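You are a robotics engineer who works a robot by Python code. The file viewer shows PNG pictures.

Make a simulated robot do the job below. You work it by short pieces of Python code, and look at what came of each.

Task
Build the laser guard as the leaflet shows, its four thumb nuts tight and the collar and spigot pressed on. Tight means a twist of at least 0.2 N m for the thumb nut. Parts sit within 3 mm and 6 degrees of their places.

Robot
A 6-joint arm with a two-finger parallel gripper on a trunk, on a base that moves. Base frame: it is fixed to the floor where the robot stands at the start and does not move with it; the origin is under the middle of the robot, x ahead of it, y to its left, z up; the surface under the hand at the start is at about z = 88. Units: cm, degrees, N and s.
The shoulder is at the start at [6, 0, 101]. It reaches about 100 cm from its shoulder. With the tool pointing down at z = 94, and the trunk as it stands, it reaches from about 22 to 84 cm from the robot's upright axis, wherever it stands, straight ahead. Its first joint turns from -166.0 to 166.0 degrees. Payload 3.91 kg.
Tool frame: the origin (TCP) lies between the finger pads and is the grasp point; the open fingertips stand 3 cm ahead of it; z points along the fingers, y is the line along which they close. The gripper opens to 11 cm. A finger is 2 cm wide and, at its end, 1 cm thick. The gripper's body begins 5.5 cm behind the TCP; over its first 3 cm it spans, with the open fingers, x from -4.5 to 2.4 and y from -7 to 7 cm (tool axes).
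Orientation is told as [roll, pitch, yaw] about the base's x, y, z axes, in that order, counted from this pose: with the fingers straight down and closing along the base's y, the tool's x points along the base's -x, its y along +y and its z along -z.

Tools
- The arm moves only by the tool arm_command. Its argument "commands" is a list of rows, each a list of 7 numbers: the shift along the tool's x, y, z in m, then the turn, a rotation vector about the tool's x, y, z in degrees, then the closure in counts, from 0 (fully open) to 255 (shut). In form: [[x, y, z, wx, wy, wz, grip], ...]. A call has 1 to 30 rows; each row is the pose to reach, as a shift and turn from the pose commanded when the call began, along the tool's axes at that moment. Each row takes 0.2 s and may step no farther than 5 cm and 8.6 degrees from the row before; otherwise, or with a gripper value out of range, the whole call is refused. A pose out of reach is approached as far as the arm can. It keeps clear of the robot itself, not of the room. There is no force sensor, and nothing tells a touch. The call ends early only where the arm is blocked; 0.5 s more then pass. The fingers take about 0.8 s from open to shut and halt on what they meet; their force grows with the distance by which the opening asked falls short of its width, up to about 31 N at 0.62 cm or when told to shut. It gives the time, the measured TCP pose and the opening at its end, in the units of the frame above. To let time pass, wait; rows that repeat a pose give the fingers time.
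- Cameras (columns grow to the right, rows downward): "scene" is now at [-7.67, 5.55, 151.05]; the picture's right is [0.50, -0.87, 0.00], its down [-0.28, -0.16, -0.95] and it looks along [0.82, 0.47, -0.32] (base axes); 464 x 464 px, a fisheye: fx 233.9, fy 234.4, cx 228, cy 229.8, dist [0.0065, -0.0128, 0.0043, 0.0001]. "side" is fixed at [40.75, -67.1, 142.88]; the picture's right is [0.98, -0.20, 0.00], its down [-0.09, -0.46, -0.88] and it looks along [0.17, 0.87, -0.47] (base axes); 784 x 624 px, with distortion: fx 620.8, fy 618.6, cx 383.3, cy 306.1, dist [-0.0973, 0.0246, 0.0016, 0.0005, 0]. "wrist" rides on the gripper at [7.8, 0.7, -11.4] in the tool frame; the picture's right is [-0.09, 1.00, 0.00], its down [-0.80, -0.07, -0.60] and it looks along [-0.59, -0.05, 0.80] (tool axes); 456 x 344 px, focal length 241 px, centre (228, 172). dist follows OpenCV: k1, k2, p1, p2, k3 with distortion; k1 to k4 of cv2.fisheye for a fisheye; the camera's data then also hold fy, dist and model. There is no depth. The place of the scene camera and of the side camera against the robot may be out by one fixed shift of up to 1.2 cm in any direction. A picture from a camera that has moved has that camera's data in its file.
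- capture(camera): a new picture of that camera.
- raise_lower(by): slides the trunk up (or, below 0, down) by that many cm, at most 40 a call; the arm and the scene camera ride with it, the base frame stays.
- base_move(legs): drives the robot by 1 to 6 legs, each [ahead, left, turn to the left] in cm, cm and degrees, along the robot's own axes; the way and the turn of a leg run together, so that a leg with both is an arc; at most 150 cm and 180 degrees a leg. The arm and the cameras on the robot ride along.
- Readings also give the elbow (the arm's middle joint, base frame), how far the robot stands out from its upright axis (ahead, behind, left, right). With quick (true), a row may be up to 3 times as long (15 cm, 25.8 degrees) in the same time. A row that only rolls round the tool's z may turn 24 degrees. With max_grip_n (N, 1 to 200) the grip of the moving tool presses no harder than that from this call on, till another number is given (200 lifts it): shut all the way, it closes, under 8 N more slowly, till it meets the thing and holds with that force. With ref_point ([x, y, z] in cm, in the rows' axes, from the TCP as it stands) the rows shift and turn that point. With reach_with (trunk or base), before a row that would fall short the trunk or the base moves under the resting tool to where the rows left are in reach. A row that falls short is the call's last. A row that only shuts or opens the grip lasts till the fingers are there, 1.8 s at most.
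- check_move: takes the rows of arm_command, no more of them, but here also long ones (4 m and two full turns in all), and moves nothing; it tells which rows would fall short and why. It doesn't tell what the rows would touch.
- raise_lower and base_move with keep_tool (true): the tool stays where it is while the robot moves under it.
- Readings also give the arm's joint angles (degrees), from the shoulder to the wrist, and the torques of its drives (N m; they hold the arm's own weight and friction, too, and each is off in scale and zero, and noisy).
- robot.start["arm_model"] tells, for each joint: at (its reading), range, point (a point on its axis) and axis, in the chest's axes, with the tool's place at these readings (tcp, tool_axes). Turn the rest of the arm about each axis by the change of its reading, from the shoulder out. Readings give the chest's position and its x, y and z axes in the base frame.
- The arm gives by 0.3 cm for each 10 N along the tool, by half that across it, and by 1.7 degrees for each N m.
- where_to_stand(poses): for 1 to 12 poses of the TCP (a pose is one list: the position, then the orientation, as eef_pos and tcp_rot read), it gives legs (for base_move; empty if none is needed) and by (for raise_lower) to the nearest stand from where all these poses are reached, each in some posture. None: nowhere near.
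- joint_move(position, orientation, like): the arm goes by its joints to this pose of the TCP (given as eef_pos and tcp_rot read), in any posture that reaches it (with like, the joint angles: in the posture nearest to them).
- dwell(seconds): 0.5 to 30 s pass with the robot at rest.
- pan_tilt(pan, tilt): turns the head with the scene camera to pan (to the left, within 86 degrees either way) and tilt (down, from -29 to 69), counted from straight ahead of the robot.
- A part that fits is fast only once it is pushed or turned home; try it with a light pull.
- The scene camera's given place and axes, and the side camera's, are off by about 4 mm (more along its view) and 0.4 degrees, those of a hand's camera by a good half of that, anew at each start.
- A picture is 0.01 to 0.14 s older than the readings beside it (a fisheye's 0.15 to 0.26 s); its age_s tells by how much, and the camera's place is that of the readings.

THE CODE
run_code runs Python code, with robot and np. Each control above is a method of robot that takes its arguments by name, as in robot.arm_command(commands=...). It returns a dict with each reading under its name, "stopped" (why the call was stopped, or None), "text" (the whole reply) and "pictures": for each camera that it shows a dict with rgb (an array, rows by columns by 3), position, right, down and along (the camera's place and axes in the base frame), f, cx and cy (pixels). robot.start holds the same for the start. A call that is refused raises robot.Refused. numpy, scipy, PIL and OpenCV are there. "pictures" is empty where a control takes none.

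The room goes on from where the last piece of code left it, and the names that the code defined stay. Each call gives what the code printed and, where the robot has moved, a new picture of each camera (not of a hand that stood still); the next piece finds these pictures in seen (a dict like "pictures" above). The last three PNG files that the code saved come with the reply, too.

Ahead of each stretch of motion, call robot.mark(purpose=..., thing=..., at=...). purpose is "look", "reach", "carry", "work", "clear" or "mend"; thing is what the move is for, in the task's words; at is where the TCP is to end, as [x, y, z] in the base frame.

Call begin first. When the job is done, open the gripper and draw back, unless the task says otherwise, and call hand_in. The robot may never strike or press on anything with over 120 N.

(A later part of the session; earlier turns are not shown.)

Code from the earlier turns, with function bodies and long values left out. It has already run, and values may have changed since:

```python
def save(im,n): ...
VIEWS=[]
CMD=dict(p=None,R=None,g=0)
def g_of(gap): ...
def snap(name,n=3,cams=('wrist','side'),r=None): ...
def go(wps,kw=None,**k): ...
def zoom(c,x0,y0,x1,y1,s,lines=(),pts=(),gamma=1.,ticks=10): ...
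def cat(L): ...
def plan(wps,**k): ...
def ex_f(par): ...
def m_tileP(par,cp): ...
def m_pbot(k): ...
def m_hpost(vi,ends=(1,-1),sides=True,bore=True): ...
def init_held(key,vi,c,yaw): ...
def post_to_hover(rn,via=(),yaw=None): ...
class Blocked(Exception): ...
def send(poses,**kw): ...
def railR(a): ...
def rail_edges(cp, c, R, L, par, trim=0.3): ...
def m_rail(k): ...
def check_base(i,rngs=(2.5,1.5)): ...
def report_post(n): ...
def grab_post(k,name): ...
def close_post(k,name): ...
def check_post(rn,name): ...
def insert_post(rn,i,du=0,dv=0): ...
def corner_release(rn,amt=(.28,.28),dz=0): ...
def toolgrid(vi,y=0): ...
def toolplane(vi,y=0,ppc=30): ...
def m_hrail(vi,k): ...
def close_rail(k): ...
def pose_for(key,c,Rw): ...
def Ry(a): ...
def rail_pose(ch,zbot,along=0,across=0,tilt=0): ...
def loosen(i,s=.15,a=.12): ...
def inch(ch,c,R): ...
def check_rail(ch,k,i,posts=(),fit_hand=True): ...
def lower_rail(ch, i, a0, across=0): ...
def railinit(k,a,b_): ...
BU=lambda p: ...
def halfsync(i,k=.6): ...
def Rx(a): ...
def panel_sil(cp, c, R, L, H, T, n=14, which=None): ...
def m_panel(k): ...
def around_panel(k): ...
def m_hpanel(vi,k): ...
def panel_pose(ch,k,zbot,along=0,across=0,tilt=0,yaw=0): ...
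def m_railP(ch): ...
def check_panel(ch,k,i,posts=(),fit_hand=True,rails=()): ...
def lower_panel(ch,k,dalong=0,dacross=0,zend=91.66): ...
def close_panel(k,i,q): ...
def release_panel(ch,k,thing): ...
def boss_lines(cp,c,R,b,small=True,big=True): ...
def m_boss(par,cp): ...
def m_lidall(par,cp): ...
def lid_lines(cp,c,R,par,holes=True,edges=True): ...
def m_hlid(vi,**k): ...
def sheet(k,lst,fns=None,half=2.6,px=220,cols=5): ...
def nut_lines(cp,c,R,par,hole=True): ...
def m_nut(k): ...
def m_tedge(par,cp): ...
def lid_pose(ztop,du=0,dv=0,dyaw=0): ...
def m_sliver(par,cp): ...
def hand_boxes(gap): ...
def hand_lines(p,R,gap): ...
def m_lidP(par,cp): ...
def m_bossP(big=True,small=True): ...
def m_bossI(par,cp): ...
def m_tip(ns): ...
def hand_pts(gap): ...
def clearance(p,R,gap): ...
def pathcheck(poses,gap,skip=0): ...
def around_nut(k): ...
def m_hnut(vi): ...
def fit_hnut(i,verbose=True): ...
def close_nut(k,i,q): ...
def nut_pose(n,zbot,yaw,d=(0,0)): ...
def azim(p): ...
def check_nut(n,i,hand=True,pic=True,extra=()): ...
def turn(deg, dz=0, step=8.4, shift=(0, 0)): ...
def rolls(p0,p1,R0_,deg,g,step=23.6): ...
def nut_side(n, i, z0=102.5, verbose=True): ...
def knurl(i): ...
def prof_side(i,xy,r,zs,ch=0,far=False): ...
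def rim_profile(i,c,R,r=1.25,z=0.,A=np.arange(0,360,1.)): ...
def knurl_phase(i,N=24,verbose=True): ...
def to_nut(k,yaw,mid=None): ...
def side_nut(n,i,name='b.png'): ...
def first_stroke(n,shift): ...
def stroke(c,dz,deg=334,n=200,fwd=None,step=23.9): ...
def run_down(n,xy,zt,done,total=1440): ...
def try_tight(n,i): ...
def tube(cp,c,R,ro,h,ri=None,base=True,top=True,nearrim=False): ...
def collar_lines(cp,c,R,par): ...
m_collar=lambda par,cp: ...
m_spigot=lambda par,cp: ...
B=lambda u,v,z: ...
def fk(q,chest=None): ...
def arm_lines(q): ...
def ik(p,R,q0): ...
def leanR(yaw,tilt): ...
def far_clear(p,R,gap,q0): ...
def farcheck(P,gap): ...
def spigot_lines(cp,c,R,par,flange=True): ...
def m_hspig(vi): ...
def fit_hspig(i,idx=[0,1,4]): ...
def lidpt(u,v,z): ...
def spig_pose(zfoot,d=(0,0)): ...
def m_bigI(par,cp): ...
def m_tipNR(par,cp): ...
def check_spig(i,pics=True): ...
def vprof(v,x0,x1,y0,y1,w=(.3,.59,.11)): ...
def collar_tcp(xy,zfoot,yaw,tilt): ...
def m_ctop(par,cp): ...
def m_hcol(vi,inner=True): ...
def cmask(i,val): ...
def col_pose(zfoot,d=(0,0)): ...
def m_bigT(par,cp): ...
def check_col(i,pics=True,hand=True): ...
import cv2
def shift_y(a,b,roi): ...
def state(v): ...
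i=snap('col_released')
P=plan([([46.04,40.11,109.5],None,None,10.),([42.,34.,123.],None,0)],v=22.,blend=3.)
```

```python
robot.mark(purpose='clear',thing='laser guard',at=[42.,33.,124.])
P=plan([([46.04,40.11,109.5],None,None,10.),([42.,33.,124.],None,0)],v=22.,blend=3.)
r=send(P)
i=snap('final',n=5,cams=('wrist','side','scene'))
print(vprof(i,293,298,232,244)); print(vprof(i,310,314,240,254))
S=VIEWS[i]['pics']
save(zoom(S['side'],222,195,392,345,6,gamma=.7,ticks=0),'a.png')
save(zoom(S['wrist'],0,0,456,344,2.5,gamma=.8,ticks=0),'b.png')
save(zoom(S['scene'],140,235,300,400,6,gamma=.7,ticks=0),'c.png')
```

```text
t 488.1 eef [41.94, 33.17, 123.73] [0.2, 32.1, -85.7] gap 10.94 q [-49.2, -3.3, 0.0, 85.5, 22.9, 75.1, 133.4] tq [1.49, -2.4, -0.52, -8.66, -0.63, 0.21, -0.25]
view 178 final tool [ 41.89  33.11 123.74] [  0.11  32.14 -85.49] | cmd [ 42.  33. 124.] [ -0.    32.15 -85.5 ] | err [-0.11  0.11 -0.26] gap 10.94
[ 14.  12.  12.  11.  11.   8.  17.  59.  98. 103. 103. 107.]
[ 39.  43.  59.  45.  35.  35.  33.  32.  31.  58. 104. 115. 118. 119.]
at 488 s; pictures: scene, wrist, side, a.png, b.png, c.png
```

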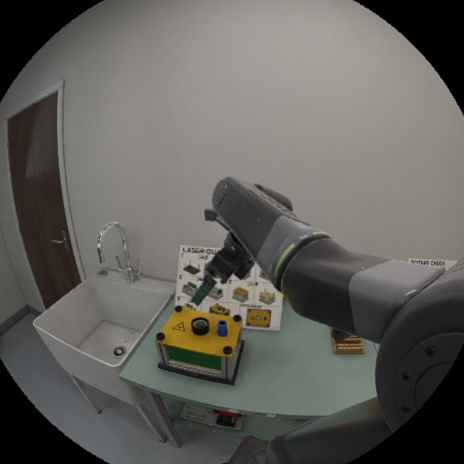

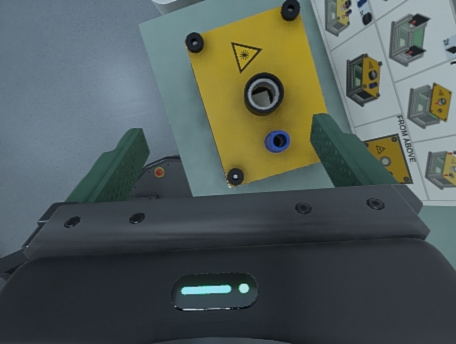

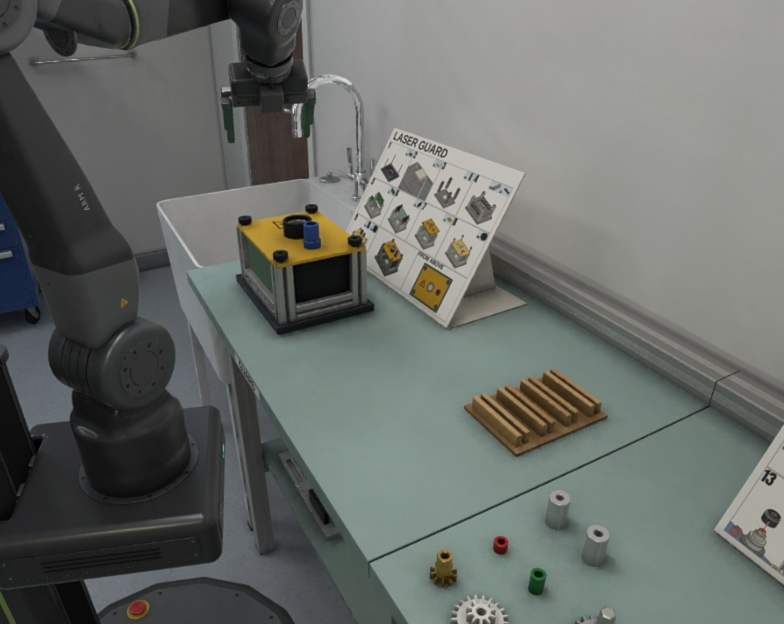

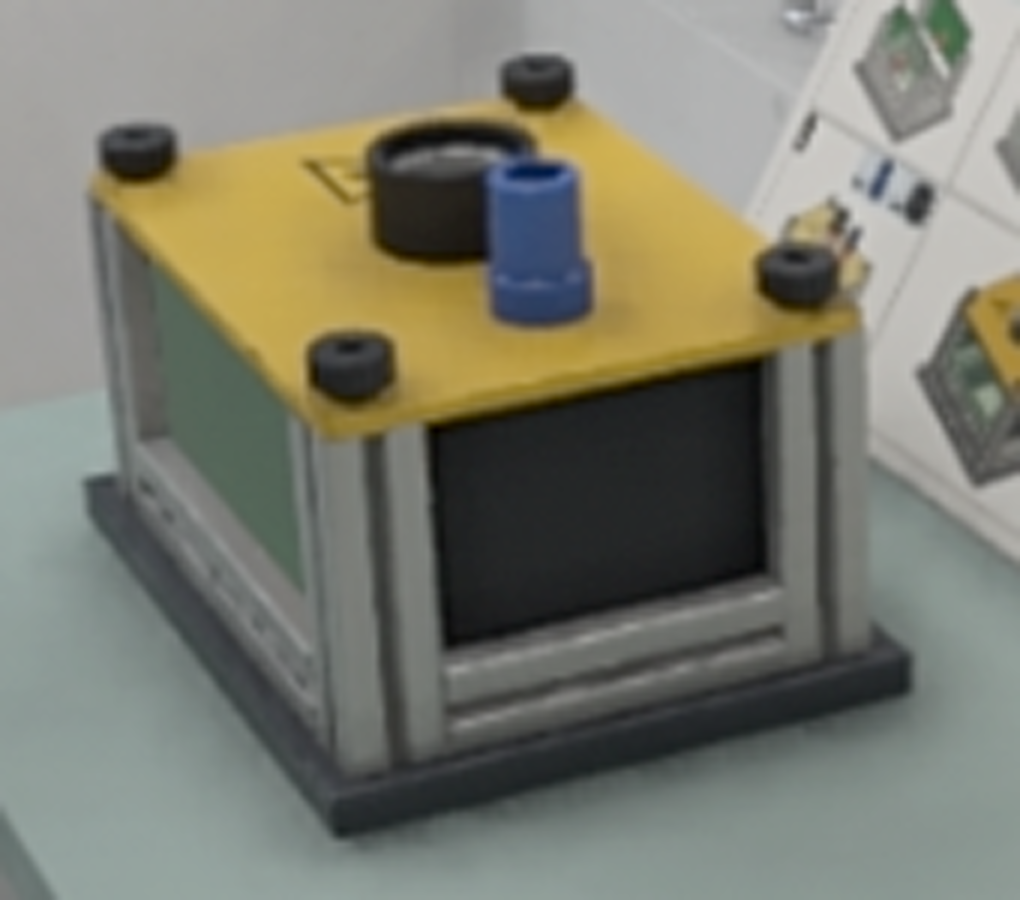

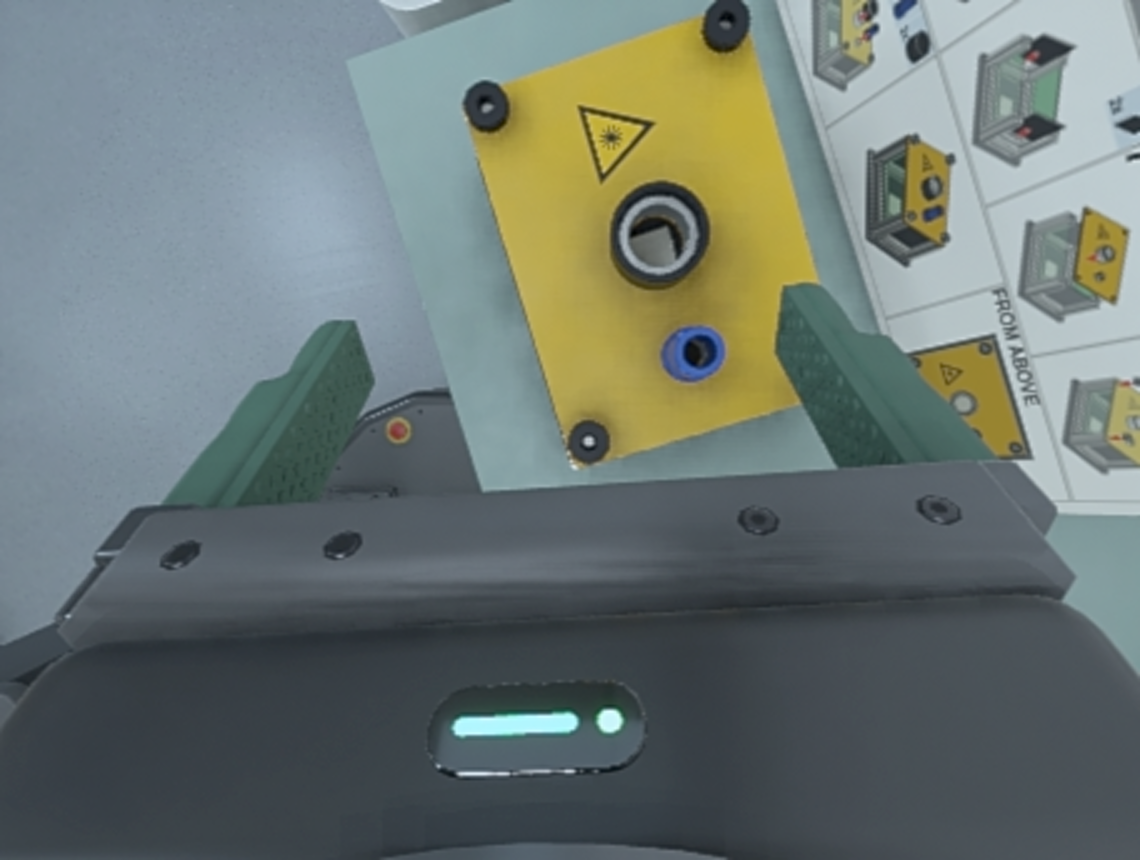

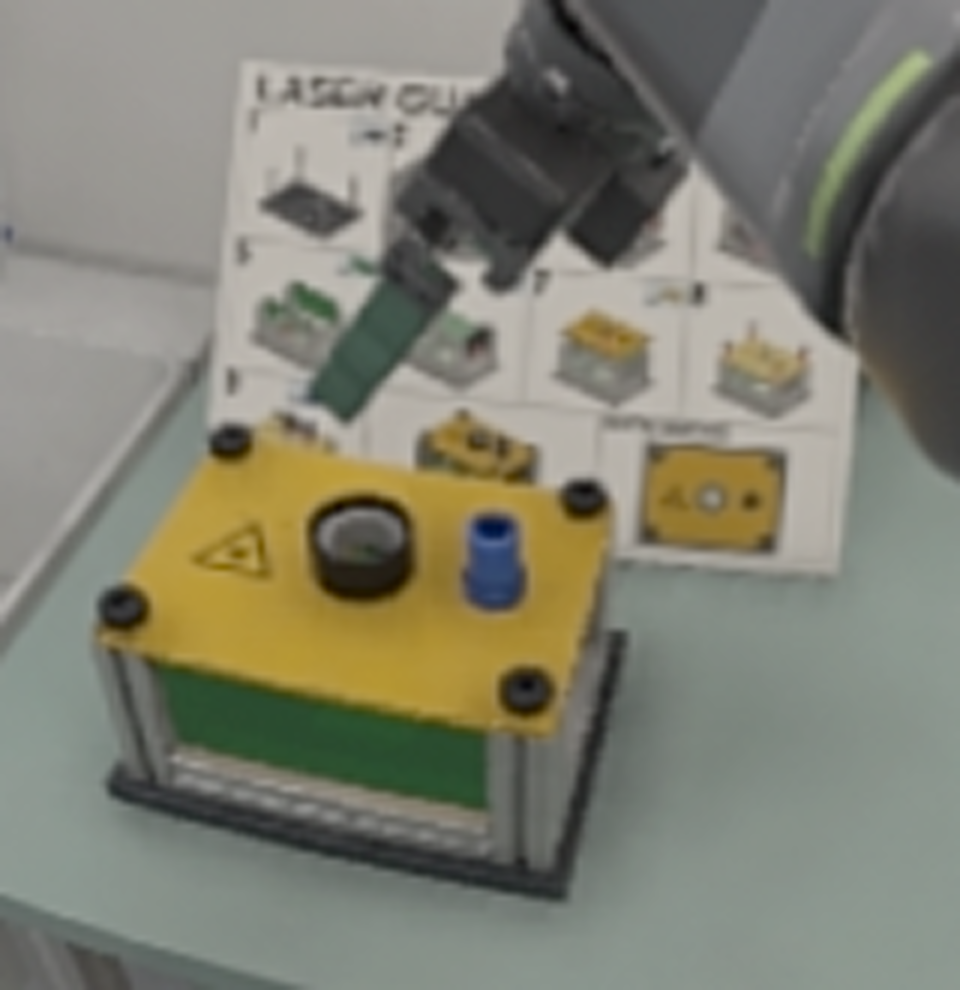

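```python
A=robot.start['pictures']['side']['rgb']; B=VIEWS[i]['pics']['side']['rgb']
save(np.hstack([A,B]),'a.png')
for nm,roi in dict(leaflet=(385,135,520,310),rackfront=(470,412,600,455),others=(425,485,620,620),leaf2=(715,440,783,560),base=(255,300,372,338)).items():
    x0,y0,x1,y1=roi
    a=A[y0:y1,x0:x1].astype(np.float32).mean(2); b=B[y0:y1,x0:x1].astype(np.float32).mean(2)
    print(nm,np.round(cv2.phaseCorrelate(a,b,cv2.createHanningWindow(a.shape[::-1],cv2.CV_32F))[0],2))
print('collar shift px',shift_y(177,i,(288,232,301,242)),'spigot shift px',shift_y(159,i,(303,240,321,252)))
```

```text
leaflet [0.47 0.02]
rackfront [0.85 0.64]
others [0.02 0.51]
leaf2 [-0.05 -0.01]
base [-3.48 -9.14]
collar shift px [ 0.01 -0.11] spigot shift px [-0.35 -0.14]
at 488 s; pictures: a.png
```

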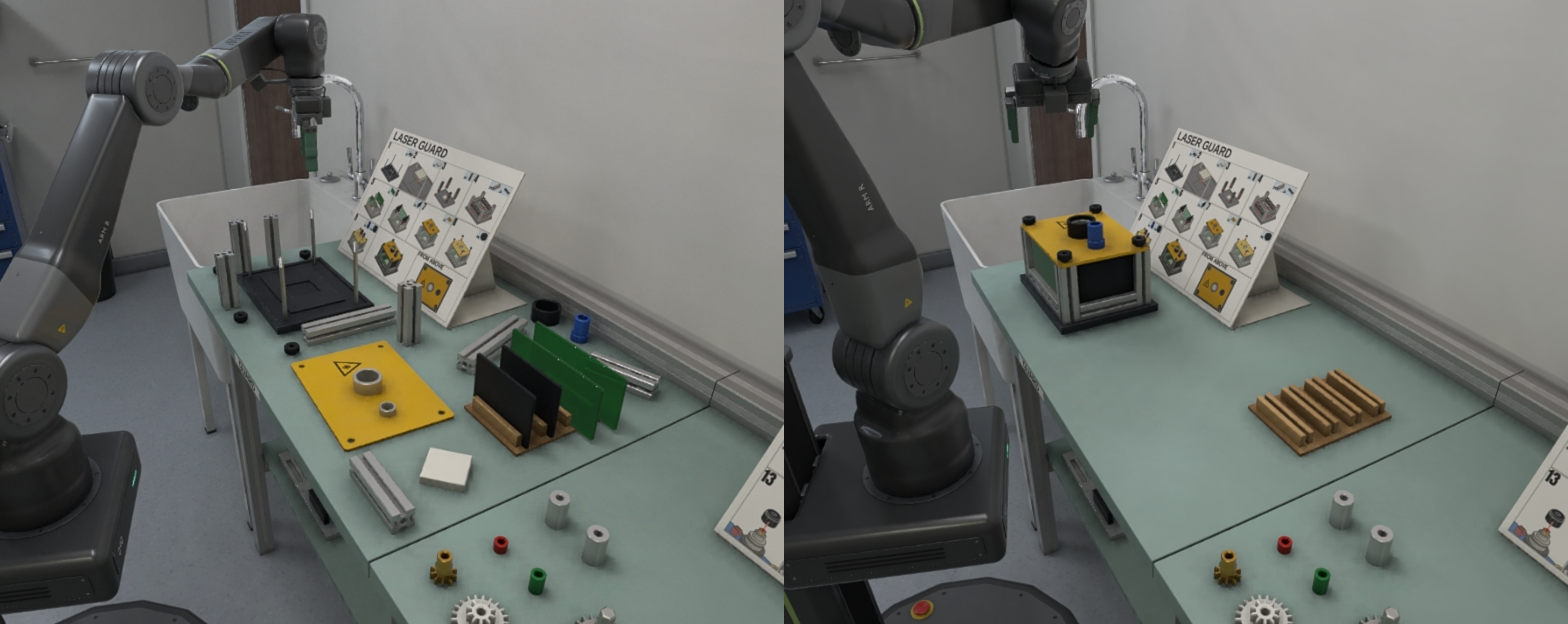

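Request:
hand_in()

```text
Handed in.
```

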